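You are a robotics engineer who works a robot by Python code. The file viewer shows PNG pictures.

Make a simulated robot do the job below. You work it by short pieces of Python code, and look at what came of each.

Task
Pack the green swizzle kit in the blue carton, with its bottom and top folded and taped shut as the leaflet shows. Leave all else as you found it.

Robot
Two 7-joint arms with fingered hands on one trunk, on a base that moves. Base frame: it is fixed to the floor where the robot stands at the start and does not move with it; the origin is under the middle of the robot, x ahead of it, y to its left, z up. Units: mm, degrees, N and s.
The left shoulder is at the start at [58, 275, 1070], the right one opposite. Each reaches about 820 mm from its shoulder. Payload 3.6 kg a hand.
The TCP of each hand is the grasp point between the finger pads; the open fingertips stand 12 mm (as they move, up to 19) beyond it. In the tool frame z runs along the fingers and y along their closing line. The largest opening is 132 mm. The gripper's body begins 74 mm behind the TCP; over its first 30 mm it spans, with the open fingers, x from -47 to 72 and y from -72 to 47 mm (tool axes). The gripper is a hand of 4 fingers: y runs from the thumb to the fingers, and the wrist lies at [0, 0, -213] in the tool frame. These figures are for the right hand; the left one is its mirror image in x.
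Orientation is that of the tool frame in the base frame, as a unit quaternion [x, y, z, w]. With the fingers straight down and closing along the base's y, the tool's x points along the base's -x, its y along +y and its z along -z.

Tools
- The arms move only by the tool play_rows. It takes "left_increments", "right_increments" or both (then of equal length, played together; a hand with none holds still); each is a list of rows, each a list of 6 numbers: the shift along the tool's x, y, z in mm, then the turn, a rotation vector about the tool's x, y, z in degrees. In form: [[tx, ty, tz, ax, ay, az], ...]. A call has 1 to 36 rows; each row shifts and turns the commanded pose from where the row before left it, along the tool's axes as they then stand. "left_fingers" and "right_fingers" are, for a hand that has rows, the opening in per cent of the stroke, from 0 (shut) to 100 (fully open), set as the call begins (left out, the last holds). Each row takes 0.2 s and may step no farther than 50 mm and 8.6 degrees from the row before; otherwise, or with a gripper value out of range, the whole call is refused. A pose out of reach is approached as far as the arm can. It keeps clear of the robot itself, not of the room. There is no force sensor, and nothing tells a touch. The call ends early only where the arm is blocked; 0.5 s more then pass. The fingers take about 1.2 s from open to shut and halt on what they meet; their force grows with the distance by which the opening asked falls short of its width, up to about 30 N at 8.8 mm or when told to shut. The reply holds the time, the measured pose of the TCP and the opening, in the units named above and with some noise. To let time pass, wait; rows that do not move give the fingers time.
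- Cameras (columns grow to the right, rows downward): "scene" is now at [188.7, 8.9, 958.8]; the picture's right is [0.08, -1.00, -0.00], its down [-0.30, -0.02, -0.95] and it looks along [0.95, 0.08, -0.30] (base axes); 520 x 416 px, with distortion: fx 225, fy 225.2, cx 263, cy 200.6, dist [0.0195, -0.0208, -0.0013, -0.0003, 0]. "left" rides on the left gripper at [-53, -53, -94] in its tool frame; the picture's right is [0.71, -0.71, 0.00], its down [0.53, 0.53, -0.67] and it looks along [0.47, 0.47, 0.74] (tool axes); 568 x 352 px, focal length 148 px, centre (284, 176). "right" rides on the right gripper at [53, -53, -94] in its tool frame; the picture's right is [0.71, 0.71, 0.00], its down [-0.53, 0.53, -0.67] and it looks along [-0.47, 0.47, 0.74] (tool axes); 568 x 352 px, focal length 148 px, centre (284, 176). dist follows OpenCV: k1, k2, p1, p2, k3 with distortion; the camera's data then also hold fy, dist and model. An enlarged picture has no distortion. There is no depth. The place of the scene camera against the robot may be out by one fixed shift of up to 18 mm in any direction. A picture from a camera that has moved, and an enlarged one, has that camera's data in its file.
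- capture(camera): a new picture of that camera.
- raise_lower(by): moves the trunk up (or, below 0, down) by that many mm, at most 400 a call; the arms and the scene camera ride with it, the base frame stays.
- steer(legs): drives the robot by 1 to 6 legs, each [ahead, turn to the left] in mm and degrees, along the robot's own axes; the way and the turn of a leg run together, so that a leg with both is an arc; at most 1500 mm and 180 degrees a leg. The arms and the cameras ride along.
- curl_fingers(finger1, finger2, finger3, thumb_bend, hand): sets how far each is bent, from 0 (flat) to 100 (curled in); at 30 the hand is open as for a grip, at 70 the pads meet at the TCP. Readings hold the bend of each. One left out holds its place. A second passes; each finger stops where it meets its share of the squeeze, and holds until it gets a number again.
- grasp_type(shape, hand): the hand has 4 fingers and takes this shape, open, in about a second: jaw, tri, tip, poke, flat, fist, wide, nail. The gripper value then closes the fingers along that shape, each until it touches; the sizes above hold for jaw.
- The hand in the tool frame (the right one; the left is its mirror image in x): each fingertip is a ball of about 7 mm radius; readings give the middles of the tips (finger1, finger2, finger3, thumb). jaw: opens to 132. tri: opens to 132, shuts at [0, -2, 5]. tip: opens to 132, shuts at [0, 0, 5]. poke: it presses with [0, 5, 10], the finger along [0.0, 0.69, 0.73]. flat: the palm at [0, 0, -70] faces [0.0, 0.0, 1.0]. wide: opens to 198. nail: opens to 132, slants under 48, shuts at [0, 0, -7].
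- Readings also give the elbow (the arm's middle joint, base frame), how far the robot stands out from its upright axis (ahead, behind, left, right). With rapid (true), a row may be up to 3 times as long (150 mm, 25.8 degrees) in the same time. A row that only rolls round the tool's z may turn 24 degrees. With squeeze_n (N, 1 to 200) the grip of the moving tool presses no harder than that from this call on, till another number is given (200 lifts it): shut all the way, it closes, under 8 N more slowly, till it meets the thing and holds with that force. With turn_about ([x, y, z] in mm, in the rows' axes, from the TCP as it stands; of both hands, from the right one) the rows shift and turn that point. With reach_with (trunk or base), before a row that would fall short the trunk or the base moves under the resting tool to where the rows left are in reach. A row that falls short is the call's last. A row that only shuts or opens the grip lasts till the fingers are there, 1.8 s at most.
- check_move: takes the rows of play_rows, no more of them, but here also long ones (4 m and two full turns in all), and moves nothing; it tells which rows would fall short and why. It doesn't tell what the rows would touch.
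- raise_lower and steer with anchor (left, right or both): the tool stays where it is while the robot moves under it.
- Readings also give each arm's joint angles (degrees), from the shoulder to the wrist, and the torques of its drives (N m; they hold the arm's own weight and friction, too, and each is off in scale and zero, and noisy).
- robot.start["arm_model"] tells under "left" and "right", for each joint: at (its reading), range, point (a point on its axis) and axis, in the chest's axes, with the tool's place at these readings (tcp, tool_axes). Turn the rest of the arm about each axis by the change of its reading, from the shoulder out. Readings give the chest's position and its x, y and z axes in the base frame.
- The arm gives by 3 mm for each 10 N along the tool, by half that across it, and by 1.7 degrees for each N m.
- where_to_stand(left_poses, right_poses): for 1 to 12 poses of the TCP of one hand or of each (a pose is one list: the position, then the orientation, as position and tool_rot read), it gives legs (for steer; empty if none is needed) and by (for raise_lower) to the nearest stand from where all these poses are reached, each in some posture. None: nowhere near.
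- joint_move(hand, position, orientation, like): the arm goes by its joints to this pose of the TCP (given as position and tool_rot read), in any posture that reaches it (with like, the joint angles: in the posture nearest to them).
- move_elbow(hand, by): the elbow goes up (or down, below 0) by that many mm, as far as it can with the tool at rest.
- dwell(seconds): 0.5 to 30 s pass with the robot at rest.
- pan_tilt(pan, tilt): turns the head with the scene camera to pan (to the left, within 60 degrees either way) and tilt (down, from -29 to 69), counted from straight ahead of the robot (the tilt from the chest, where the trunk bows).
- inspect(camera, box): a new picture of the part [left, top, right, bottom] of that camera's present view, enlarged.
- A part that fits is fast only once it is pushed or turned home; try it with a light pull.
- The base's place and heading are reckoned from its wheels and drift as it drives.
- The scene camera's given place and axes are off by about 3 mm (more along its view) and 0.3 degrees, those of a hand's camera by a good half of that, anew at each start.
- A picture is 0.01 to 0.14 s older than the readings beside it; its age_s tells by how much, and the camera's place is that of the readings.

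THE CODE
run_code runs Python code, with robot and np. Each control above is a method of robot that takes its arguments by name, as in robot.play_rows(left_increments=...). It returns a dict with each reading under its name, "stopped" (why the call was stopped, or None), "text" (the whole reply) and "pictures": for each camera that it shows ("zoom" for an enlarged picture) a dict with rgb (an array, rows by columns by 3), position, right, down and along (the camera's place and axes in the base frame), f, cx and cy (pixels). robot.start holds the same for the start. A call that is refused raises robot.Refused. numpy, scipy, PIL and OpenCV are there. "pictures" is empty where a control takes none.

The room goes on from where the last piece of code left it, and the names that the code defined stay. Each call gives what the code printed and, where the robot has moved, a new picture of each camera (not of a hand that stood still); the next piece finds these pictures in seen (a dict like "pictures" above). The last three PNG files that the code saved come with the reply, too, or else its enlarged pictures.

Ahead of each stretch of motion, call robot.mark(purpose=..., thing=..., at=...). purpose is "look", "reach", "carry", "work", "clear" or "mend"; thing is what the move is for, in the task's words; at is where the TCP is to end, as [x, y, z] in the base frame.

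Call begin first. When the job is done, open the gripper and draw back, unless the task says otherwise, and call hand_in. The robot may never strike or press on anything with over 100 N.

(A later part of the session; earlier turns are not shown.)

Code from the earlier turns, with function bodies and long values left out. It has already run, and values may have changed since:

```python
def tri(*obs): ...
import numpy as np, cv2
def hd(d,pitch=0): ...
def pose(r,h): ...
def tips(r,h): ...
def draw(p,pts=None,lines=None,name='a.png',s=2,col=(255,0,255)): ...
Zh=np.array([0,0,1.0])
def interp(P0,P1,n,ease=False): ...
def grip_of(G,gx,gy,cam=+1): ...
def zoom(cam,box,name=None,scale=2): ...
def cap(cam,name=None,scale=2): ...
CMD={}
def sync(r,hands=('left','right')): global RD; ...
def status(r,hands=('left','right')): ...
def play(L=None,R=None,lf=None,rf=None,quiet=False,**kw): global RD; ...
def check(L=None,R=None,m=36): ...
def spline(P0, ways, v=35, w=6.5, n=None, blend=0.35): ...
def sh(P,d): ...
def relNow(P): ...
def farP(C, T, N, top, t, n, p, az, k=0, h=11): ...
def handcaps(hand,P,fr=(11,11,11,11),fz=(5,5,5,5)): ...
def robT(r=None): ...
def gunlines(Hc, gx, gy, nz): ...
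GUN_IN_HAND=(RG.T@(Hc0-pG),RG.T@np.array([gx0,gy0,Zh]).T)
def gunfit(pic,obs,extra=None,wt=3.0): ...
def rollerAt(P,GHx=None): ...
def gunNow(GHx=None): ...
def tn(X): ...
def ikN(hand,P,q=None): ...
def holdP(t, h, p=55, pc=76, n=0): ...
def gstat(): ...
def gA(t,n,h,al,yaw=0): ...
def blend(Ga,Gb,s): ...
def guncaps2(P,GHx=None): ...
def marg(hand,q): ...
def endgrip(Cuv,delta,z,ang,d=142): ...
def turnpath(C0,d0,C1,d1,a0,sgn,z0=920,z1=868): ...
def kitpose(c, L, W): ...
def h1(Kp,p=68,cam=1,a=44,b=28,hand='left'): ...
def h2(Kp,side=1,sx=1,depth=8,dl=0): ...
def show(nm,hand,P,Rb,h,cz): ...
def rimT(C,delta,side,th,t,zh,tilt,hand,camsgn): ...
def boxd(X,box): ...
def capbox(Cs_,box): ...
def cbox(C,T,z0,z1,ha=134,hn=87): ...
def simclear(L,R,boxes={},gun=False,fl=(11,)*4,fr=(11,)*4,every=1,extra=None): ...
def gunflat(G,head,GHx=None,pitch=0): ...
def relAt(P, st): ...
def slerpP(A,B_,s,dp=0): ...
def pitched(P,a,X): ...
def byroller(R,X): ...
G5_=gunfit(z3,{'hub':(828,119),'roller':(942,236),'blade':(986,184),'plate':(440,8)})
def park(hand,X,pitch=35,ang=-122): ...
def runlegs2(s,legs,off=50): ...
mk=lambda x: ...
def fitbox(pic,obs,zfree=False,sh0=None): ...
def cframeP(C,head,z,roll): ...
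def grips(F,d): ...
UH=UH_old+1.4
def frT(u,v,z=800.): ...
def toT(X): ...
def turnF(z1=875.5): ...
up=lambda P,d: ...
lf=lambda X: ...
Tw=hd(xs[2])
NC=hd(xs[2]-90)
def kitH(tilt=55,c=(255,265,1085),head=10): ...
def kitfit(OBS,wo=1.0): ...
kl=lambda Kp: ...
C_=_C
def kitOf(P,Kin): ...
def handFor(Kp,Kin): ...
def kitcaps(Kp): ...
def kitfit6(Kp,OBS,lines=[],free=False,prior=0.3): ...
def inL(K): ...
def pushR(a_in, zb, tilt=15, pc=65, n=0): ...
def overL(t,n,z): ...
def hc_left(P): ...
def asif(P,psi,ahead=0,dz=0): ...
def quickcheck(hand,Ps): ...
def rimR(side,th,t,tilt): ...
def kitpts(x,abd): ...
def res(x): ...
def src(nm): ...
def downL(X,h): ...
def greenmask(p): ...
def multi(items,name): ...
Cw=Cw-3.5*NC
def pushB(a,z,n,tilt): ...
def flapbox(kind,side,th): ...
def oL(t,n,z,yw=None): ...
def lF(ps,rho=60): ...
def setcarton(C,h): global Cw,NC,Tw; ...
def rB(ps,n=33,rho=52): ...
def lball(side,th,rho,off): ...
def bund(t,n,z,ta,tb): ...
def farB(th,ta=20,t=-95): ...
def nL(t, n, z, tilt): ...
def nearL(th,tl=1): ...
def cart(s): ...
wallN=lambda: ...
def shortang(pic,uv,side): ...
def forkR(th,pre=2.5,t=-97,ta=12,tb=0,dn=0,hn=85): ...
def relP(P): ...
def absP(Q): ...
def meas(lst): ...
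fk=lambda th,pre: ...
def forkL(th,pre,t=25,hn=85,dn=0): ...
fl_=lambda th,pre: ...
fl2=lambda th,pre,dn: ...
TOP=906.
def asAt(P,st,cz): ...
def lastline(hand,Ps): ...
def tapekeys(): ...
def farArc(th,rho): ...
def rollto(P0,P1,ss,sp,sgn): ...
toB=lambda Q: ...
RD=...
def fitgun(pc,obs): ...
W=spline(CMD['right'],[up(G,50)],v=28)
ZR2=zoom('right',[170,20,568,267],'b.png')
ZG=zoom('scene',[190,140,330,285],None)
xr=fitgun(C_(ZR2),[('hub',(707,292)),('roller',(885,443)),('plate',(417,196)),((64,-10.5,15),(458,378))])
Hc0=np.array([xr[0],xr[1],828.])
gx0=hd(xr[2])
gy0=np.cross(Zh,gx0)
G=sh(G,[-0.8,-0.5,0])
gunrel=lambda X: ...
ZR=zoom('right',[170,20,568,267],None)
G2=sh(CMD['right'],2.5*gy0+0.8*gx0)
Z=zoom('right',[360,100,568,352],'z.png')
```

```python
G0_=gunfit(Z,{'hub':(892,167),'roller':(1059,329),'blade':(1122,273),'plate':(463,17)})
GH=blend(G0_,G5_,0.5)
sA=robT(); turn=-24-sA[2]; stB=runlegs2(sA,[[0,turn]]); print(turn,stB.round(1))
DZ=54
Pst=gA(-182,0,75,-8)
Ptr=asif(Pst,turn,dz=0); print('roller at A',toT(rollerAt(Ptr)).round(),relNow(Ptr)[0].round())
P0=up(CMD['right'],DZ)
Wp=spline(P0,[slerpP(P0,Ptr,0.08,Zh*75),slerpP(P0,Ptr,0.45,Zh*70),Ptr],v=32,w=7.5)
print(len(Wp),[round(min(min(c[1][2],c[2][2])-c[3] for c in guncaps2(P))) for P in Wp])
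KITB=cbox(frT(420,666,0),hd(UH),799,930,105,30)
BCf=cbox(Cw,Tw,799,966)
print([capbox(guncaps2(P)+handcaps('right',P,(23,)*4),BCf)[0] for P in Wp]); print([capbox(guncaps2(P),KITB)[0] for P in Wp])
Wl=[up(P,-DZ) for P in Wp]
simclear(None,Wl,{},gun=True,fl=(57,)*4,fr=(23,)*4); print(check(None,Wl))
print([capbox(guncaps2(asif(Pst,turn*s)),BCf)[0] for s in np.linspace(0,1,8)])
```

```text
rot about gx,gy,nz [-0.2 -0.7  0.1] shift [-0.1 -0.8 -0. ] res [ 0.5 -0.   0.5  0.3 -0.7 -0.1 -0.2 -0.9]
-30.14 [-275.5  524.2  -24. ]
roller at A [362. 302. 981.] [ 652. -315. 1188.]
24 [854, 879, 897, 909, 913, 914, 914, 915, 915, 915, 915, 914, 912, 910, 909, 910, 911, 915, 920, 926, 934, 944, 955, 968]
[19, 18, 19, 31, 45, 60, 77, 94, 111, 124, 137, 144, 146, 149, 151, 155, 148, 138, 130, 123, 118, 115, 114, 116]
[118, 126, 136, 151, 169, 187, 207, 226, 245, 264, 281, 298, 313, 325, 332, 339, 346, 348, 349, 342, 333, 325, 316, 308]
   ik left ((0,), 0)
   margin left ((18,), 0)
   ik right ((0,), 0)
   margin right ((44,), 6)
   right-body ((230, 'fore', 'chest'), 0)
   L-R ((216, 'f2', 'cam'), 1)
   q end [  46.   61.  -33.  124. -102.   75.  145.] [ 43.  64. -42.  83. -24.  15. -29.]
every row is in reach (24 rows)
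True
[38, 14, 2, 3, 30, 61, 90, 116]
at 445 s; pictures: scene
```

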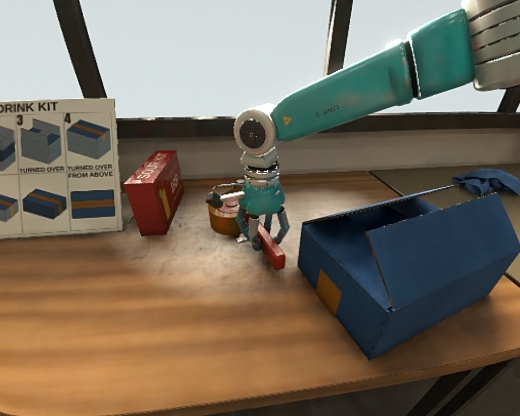

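```python
Pst=gA(-182,0,92,-8)
robot.mark(purpose='carry',thing='tape gun, to the right end of the blue carton',at=[float(v) for v in gA(-158,0,-54,-25)[0].round()])
RD=robot.raise_lower(by=DZ); sync(RD); print(RD['stopped'],RD['chest position'],pose(RD,'right')[0],RD['right_bend'])
Ptr=asif(Pst,turn); P0=CMD['right']
Wp=spline(P0,[slerpP(P0,Ptr,0.08,Zh*75),slerpP(P0,Ptr,0.45,Zh*70),Ptr],v=32,w=7.5)
if check(None,Wp):
    r=play(None,Wp)
    Z=zoom('right',[360,100,568,352],'z.png'); ps=cap('scene','s.png')
```

```text
None [243.2, 66.3, 1298.7] [776.4 151.5 883.1] [62.0, 62.0, 62.0, 61.0]
every row is in reach (24 rows)
t=452.5 stopped=None
 right p=[ 961.7   41.6 1205.2] err=[-1.1  0.8  0.4] rot=[ 0.3 -0.4  0.3] w=31.8 q=[ 45.  66. -44.  85. -21.  14. -29.]
     tq=[13.29, 14.0, 7.42, 1.61, 0.23, -0.15, 0.0]
at 453 s; pictures: scene, right, left, z.png, s.png
```

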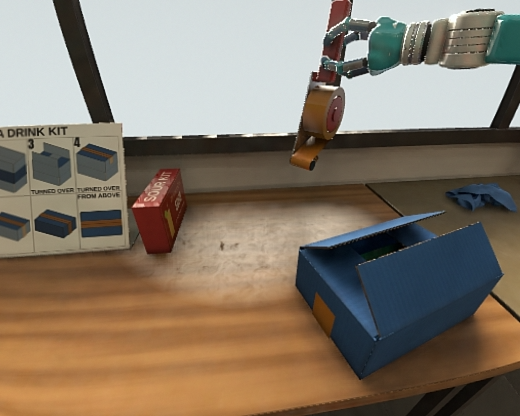

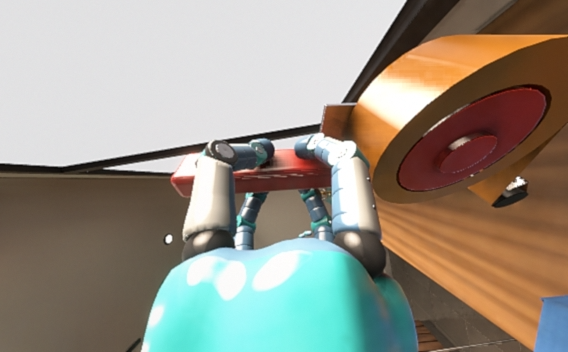

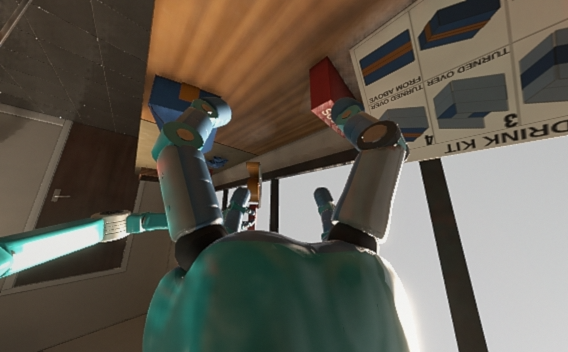

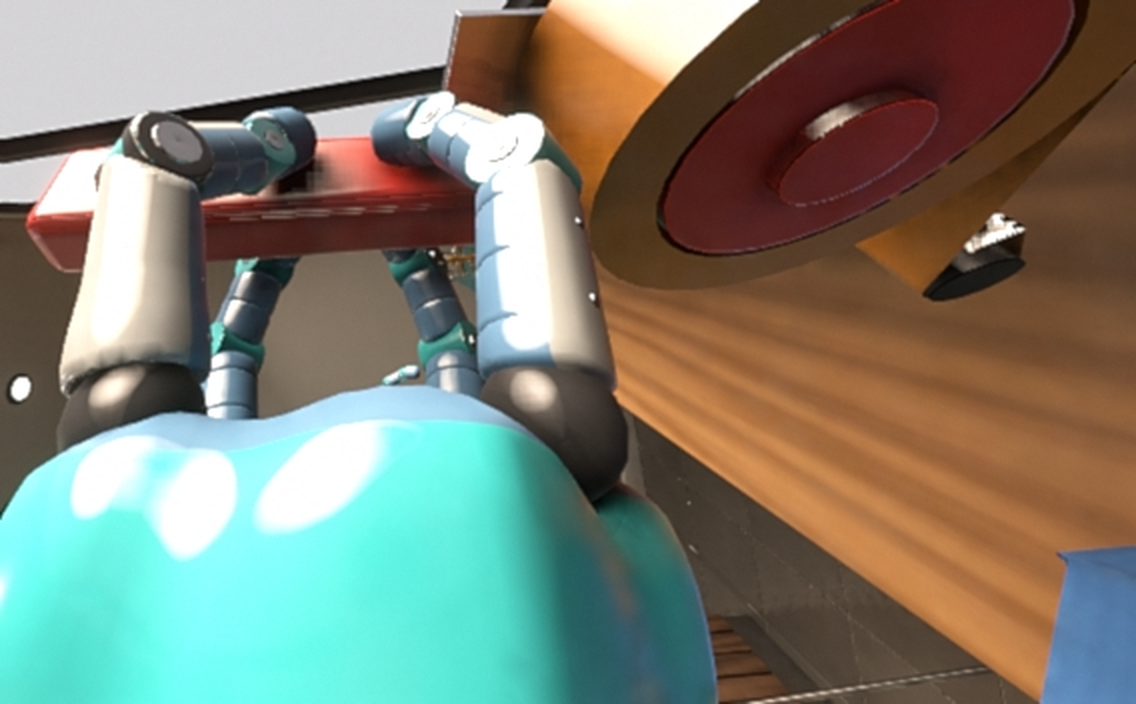

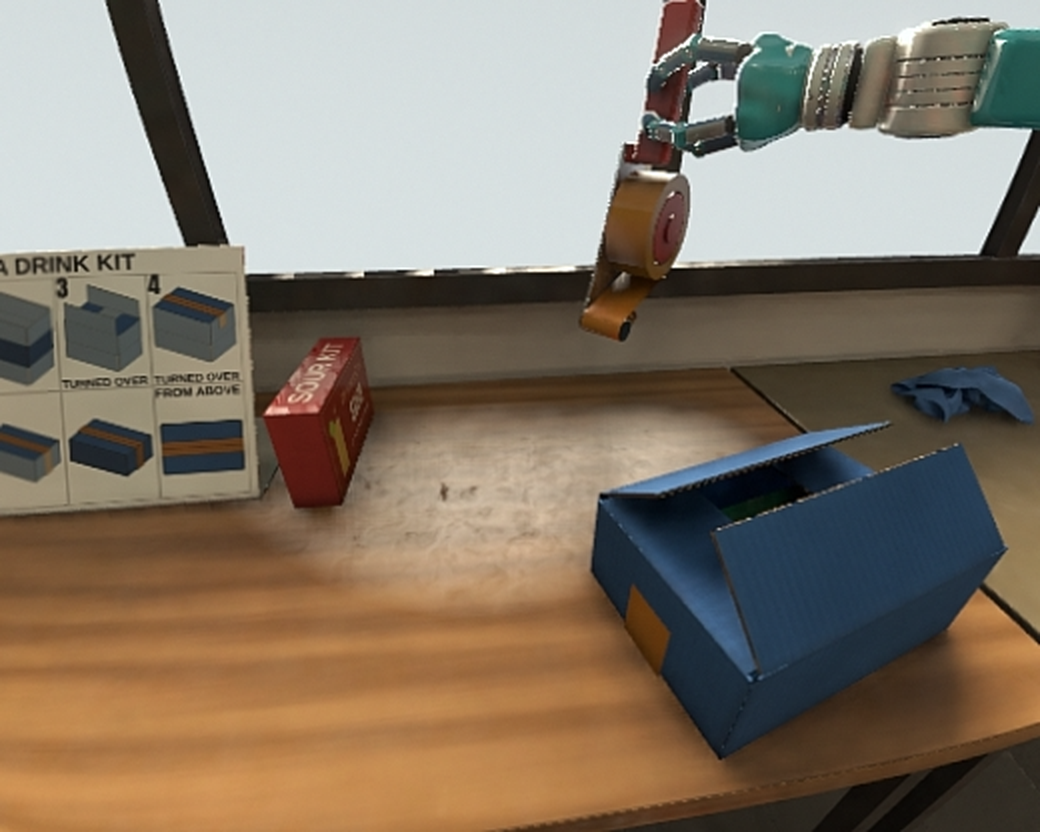

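```python
G1=gunfit(Z,{'hub':(857,152),'roller':(977,280),'blade':(1024,226),'plate':(456,12)}); GH=G1
print('roller',toT(rollerAt(pose(RD,'right'))).round())
RD=robot.steer(legs=[[0,float(turn)]]); print(RD['stopped'],robT(RD),RD['chest position']); sync(RD); HEAD=RD['robot x, y, heading'][2]; status(RD)
ps=cap('scene','s.png'); pl=cap('left','l.png'); Z=zoom('right',[360,100,568,352],'z.png')
```

```text
rot about gx,gy,nz [ 2.3  4.9 -0.2] shift [0.4 0.8 0.1] res [-0.6 -0.2 -0.8 -0.9  1.   0.9 -0.1  0.9]
roller [364. 307. 998.]
None [-272.7  525.4  -24. ] [241.5, 90.4, 1298.8]
t=455.0 stopped=None
 left p=[ 699.   229.8 1143.4] err=[0. 0. 0.] rot=[0. 0. 0.] w=99.7 q=[ 78.  77. -75. 126. -94.  47. 150.]
     tq=[11.38, 4.75, 4.2, -0.25, -0.06, -0.22, -0.03]
 right p=[ 850.1 -292.7 1205.2] err=[0. 0. 0.] rot=[0. 0. 0.] w=31.3 q=[ 45.  66. -44.  85. -21.  14. -29.]
     tq=[12.54, 13.15, 7.94, 1.65, 0.24, -0.11, -0.02]
at 455 s; pictures: scene, right, left, s.png, l.png, z.png
```

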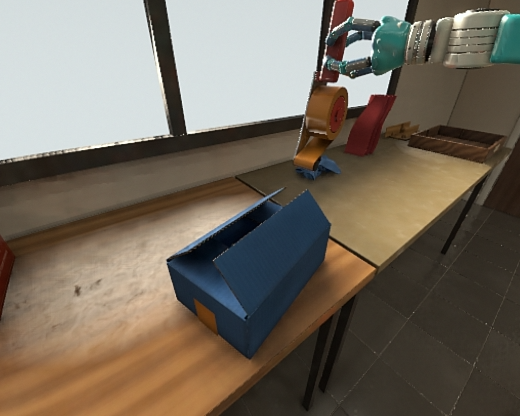

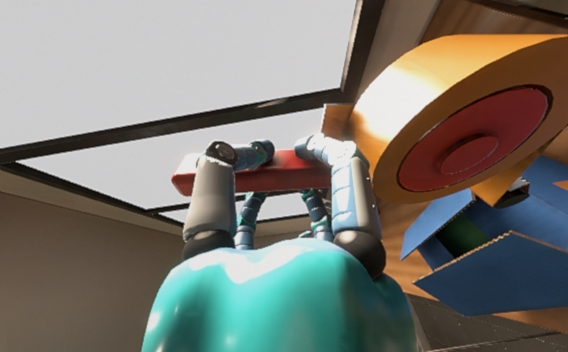

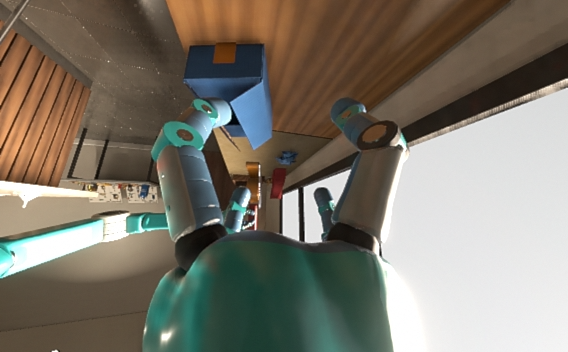

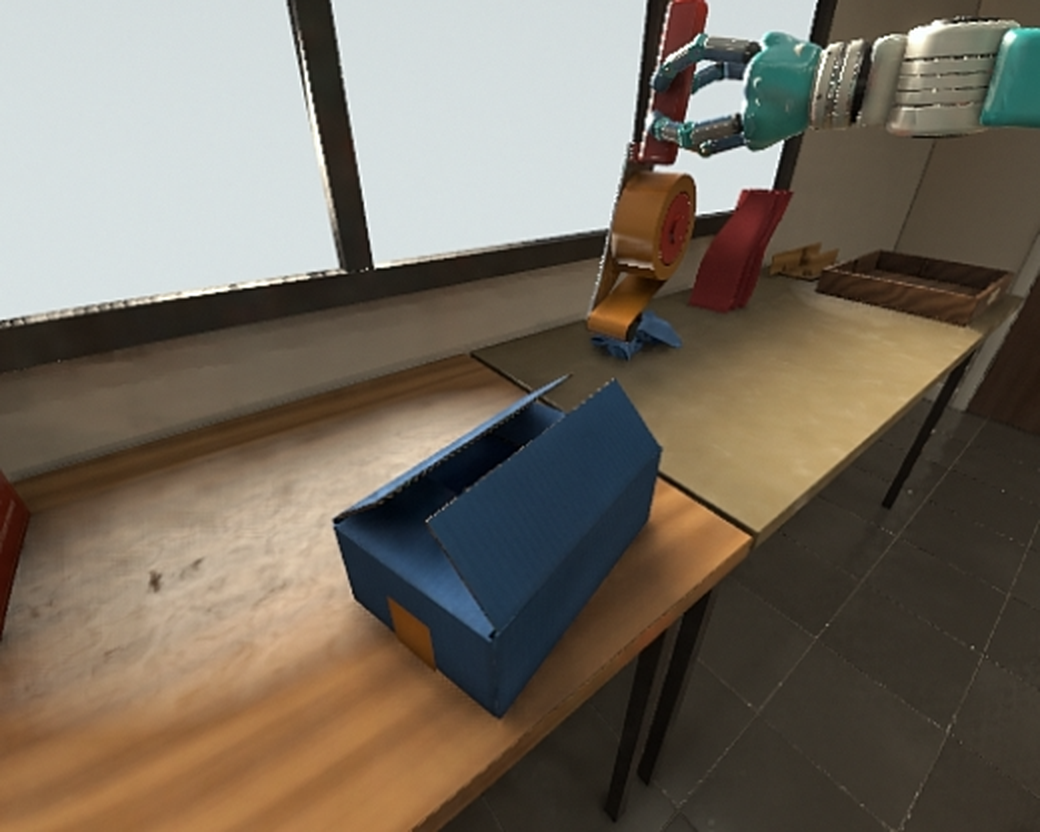

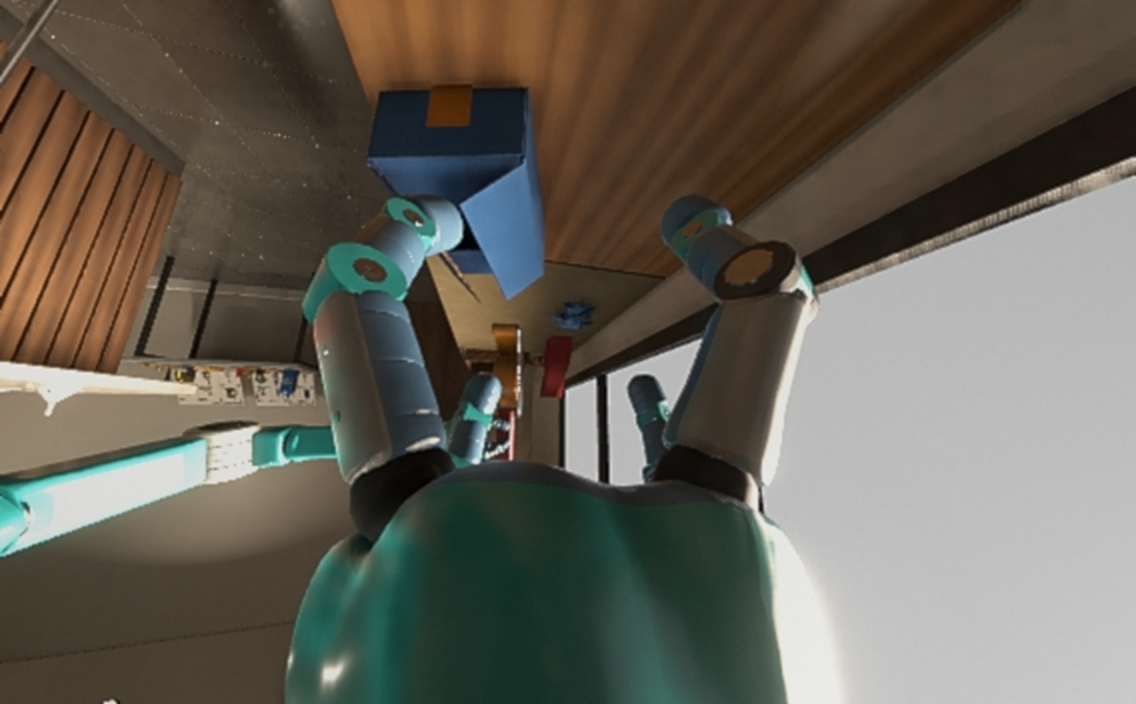

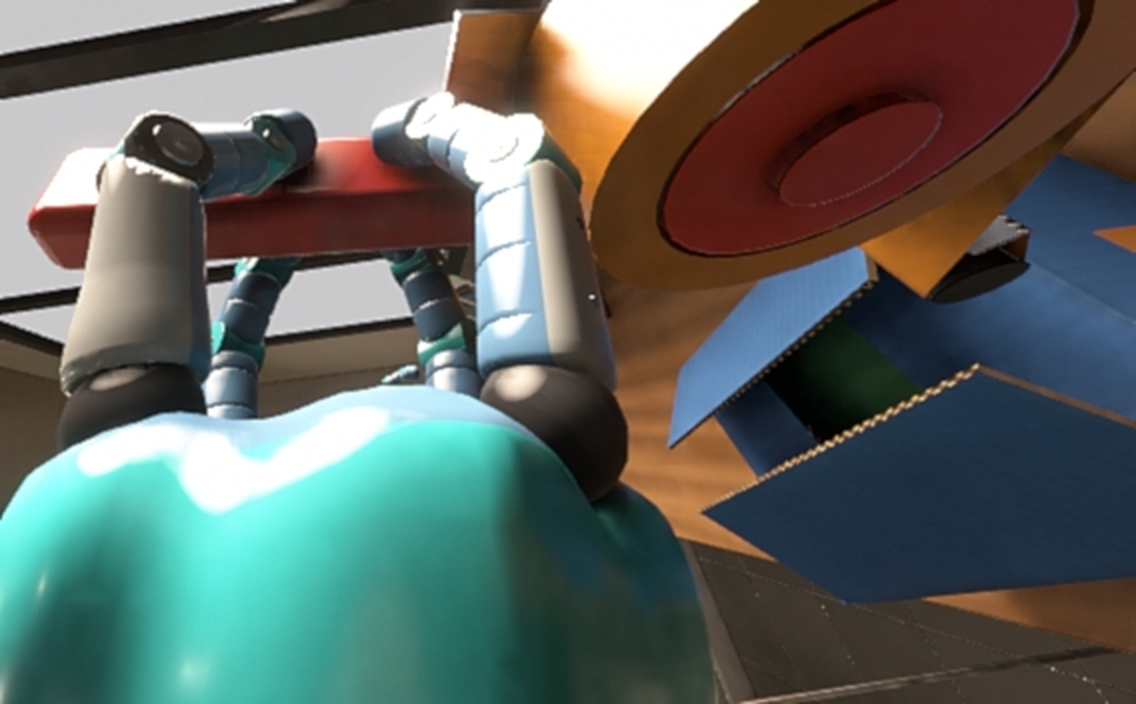

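```python
ZL=zoom('left',[170,30,290,160],'z1.png'); ZS=zoom('scene',[155,180,345,365],'z2.png')
G1=gunfit(Z,{'hub':(861,153),'roller':(980,282),'blade':(1028,229),'plate':(456,12)}); GH=G1
```

```text
rot about gx,gy,nz [ 2.   4.8 -0.2] shift [ 0.5  1.1 -0. ] res [-0.5  0.1 -0.7 -0.7  1.   0.5 -0.4  1.1]
at 455 s; pictures: z1.png, z2.png
```

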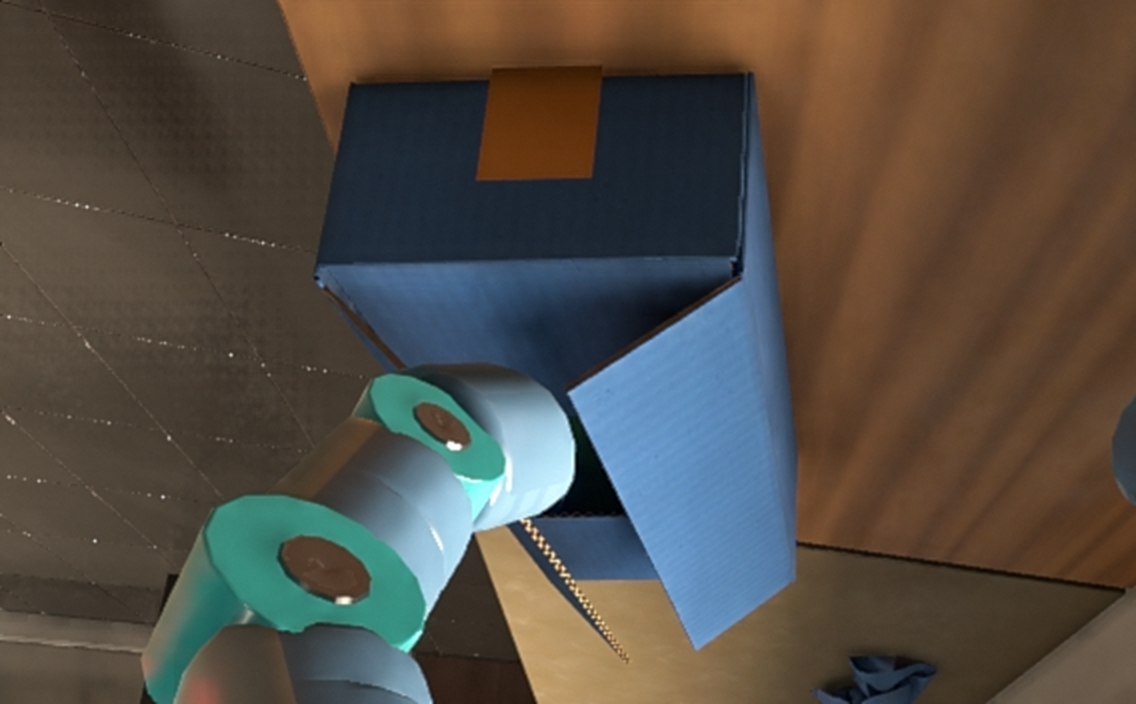

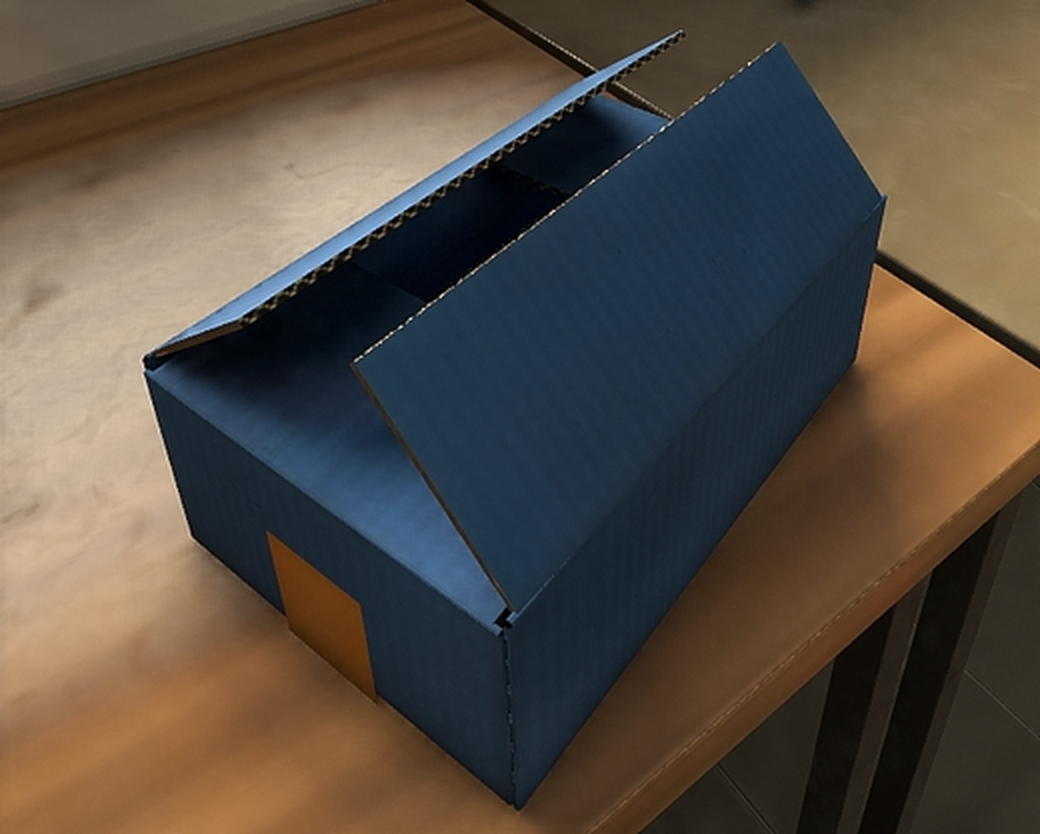

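```python
L_,S_,R_=C_(ZL),C_(ZS),C_(Z)
xs=fitbox(ZS,[((132,-86.5,802),(518,808)),((132,86.5,802),(193,538)),((-132,-86.5,802),(856,362)),((132,86.5,903),(145,362)),((132,-86.5,903),(510,622)),((-132,-86.5,903),(886,197))],zfree=True)
print('scene',tn(np.array([xs[0],xs[1],0]))[:2].round(1))
xl=fitbox(ZL,[((132,-86.5,802),(350,84)),((132,86.5,802),(752,73)),((132,86.5,903),(742,272)),((132,-86.5,903),(315,274)),((-130,86.5,904),(795,580))],zfree=True)
print('left',tn(np.array([xl[0],xl[1],0]))[:2].round(1))
for nm,ob in (('far rim left',((L_,570,392),(S_,244,320))),('far rim right',((L_,697,649),(S_,683,33))),('near rim right',((L_,628,661),(S_,779,43))),('near rim right R',((R_,976,367),(S_,779,43))),('far rim right R',((R_,875,281),(S_,683,33))),('near rim left R',((R_,703,512),(S_,355,362))),('far rim left R',((R_,670,447),(S_,244,320)))):
    X=tri(*ob); print(nm,tn(X[0]).round(1),X[1])
print(np.degrees(np.arctan2(Tw[1],Tw[0])))
```

```text
centre [725.2 -83.9] table [138.7 208.2] T head 119.6 (table 101.9) shear 2.5 dz -4.0 res [-1. -2.  3.  1.  1. -5.  0.  2. -3.  3.  2. -1.]
scene [-1.5 -2.9]
centre [722.8 -86. ] table [135.8 206.9] T head 120.2 (table 102.5) shear 0.9 dz -0.4 res [ 1. -3. -2.  1. -0. -2.  0.  1.  0.  3.]
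left [-2.1 -6.1]
far rim left [129.5  15.1  51.6] [0.2, 0.2]
far rim right [-120.2   14.7   51.9] [0.7, 0.7]
near rim right [-124.1  -33.4   59.8] [0.2, 0.2]
near rim right R [-128.8  -29.4   57.4] [1.7, 1.7]
far rim right R [-123.5   17.4   49.4] [0.6, 0.6]
near rim left R [123.4 -29.5  56.2] [0.0, 0.0]
far rim left R [128.   19.   49.1] [1.0, 1.0]
120.06000000000002
at 455 s; pictures: none, as the robot has not moved
```

```python
setcarton(Cw-2.5*Tw-4.5*NC,120.0)
Lr=spline(CMD['left'],[holdP(112,105),holdP(98,66)],v=30,blend=0.3); nL_=len(Lr)
Lr+=[holdP(98,h) for h in (56,45,34,24,16,10,6,5)]
Rr=spline(CMD['right'],[gA(-178,0,15,-17),gA(-160,0,-54,-25)],n=nL_+4,blend=0.3); Rr+=[Rr[-1]]*(len(Lr)-len(Rr))
BC=cbox(Cw,Tw,799,906,133,87); TB_=cbox(frT(307,614,0),hd(UH+90),700,799,614,307)
simclear(Lr[:nL_],Rr[:nL_],{'carton':BC,'far':flapbox('l',1,50),'near':flapbox('l',-1,43),'table':TB_},gun=True,fl=(57,)*4,fr=(23,)*4)
simclear(None,Rr,{'carton':BC,'table':TB_},gun=True,fl=(57,)*4,fr=(23,)*4)
print(check(Lr,Rr),len(Lr))
K=tapekeys()[1:]; print(lastline('right',[Rr[5],Rr[-1]]+K))
q=RD['right_joint angles']
for P in [Rr[5],Rr[-1]]+K: q=ikN('right',P,q)[0]; print(q.round(),end=' ')
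print(lastline('left',[Lr[5],Lr[-1],holdP(98,30),farP(Cw,Tw,NC,TOP,52,70,50,45,h=1.5)]))
```

```text
ik left ((0,), 0)
   margin left ((19,), 0)
   left-body ((120, 'fore', 'head'), 9)
   left-carton ((56, 'f1'), 10)
   left-far ((12, 'f4'), 10)
   left-near ((3, 'f1'), 10)
   left-table ((163, 'f1'), 10)
   ik right ((0,), 0)
   margin right ((58,), 10)
   right-body ((272, 'fore', 'chest'), 10)
   right-carton ((24, 'roller'), 10)
   right-far ((37, 'roller'), 3)
   right-near ((37, 'roller'), 2)
   right-table ((78, 'roller'), 10)
   L-R ((217, 'f2', 'roller'), 10)
   q end [  46.   10.  -49.   94. -145.   76.  150.] [ 37.  49. -34.  60. -23.  34. -35.]
   ik left ((0,), 0)
   margin left ((19,), 0)
   ik right ((0,), 0)
   margin right ((45,), 14)
   right-body ((259, 'fore', 'chest'), 17)
   right-carton ((14, 'roller'), 14)
   right-table ((40, 'roller'), 14)
   L-R ((440, 'upper', 'upper'), 0)
   q end [  46.   61.  -33.  124. -102.   75.  145.] [ 38.  42. -33.  47. -22.  42. -39.]
every row is in reach (19 rows)
True 19
every row is in reach | right fingertips at the last pose, as now bent (base frame): [[596.0, 141.0, 1074.0], [584.0, 162.0, 1058.0], [577.0, 177.0, 1081.0], [590.0, 158.0, 1097.0]]
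[ 39.  57. -39.  72. -21.  25. -33.] [ 38.  43. -35.  47. -19.  42. -40.] [ 38.  43. -35.  48. -19.  41. -40.] [ 34.  45. -34.  58. -19.  35. -39.] [ 35.  50. -36.  66. -20.  30. -32.] [ 33.  60. -41.  95. -28.   6. -36.] [ 38.  64. -55. 111. -32. -15. -43.] [ 44.  58. -67. 125. -27. -36. -56.] [ 46.  44. -73. 130. -28. -55. -76.] [  41.   20.  -82.  124.  -38.  -72. -103.] [  35.    8.  -87.  112.  -48.  -73. -113.] [  31.    6.  -87.  107.  -52.  -70. -113.] [  28.    8.  -87.  105.  -55.  -65. -110.] [ 28.  17. -77. 118. -44. -60. -97.] [ 29.  19. -76. 119. -43. -60. -96.] [  31.   11.  -80.  119.  -43.  -68. -102.] every row is in reach | left fingertips at the last pose, as now bent (base frame): [[777.0, 34.0, 877.0], [706.0, 14.0, 909.0], [740.0, -44.0, 949.0], [811.0, -26.0, 918.0]]
at 455 s; pictures: scene
```

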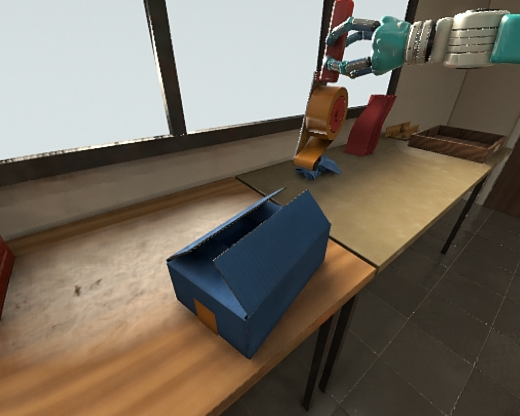

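```python
robot.mark(purpose='work',thing='long top flaps of the blue carton, held shut for the tape',at=[float(v) for v in Lr[-1][0].round()])
r=play(Lr,Rr); gstat()
print(np.array([tn(x) for x in tips(RD,'left')]).round(1))
ZS=zoom('scene',[155,150,375,365],'z2.png'); pl=cap('left','l.png'); Z=zoom('right',[360,100,568,352],'z.png')
```

```text
t=460.1 stopped=None
 left p=[690.4 -27.8 946.2] err=[-0.1 -1.   7.9] rot=[0.1 0.  0.1] w=99.7 q=[  53.   16.  -65.   89. -140.   60.  160.]
     tq=[8.27, 2.51, 0.71, 0.99, 0.22, 0.81, 0.05]
 right p=[ 862.8 -329.1 1031. ] err=[-0.1 -1.  -1.6] rot=[-0.3  0.   0. ] w=30.8 q=[ 39.  44. -37.  47. -17.  41. -40.]
     tq=[13.71, 12.28, 5.09, 3.48, 0.7, 0.36, 0.06]
roller meas [-161.6   -1.2  -56.2] cmd [-160.    0.  -54.] bend [62.0, 62.0, 62.0, 61.0]
[[ 96.3 -40.6  11.6]
 [ 31.7 -40.1  58.8]
 [ 31.9  39.7  58.9]
 [ 96.5  39.5  13.2]]
at 460 s; pictures: scene, right, left, z2.png, l.png, z.png
```

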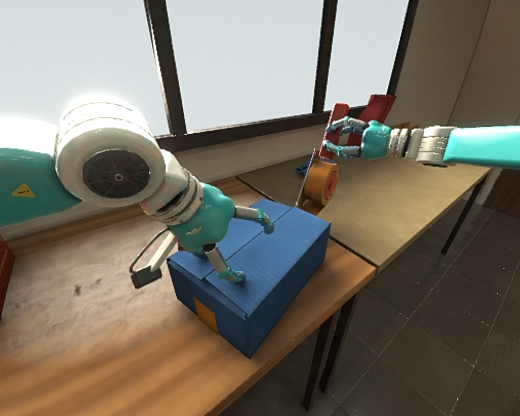

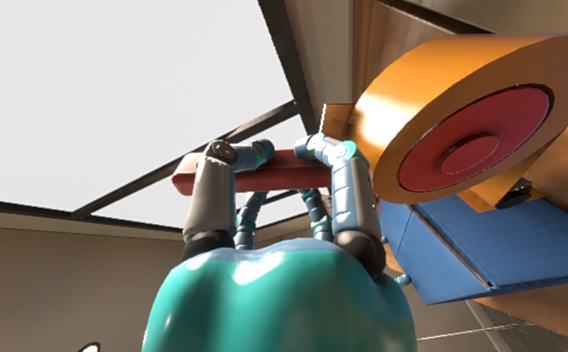

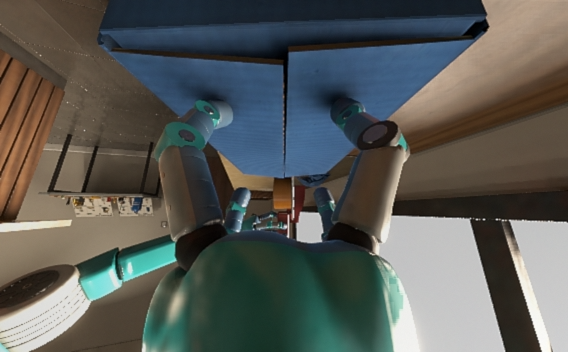

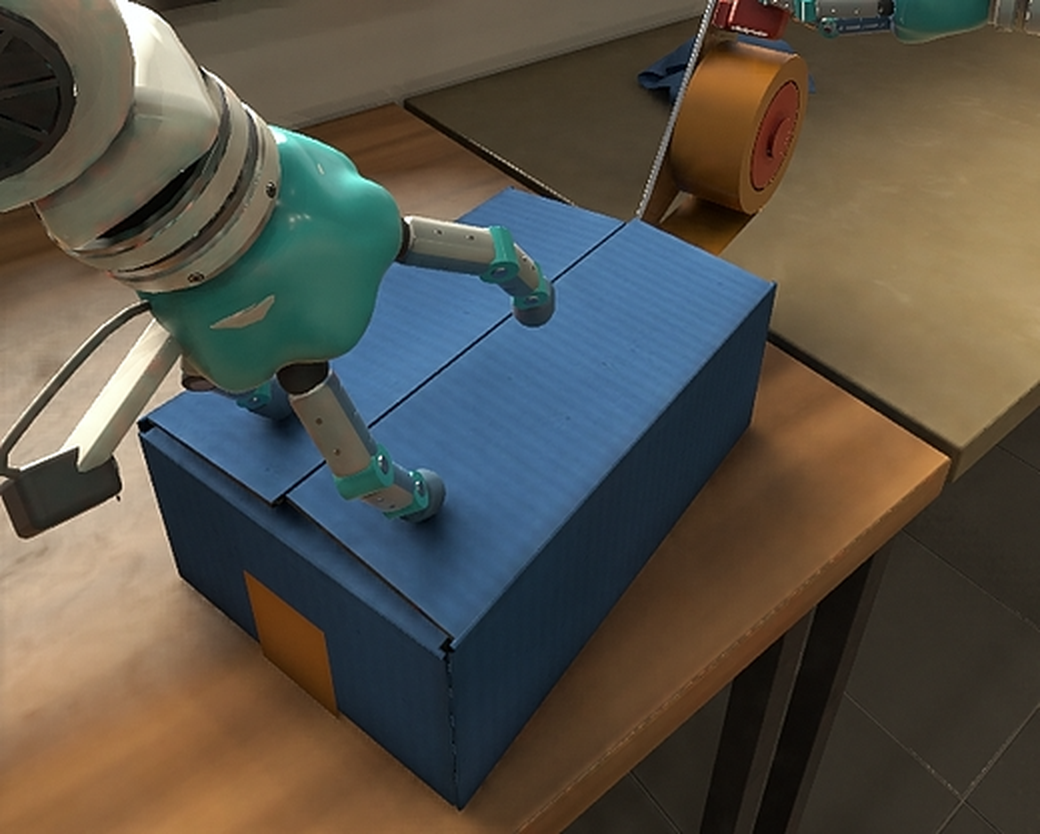

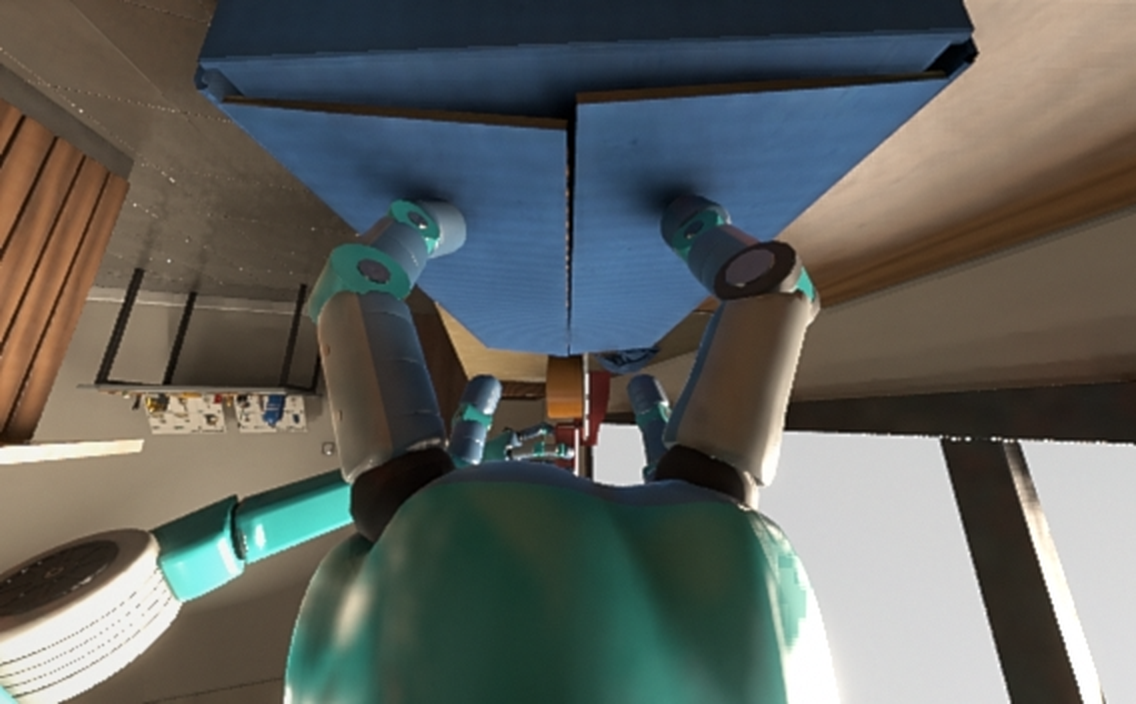

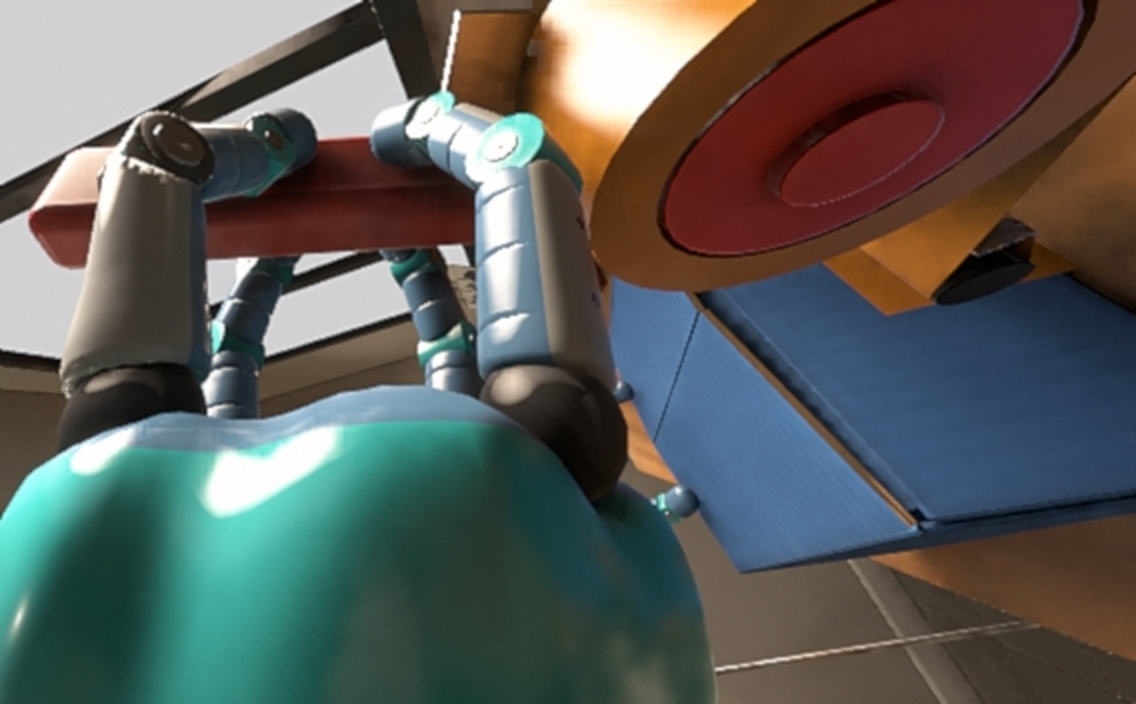

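```python
r=play([holdP(98,2.5),holdP(98,0.8)],None)
print(np.array([tn(x) for x in tips(RD,'left')]).round(1))
pl=cap('left','l.png'); Z=zoom('right',[360,100,568,352],'z.png'); Z2=zoom('right',[440,160,568,270],'z2.png')
```

```text
t=461.0 stopped=None
 left p=[690.1 -27.8 939.8] err=[-0.4 -1.   5.7] rot=[-0.2 -0.1  0. ] w=100.1 q=[  52.   16.  -65.   89. -140.   60.  160.]
     tq=[7.48, 2.28, 0.08, 0.87, 0.32, 1.02, 0.06]
[[ 96.5 -41.2   6.5]
 [ 32.  -40.4  52.6]
 [ 32.1  39.4  52.6]
 [ 96.5  39.3   6.7]]
at 461 s; pictures: scene, left, l.png, z.png, z2.png
```

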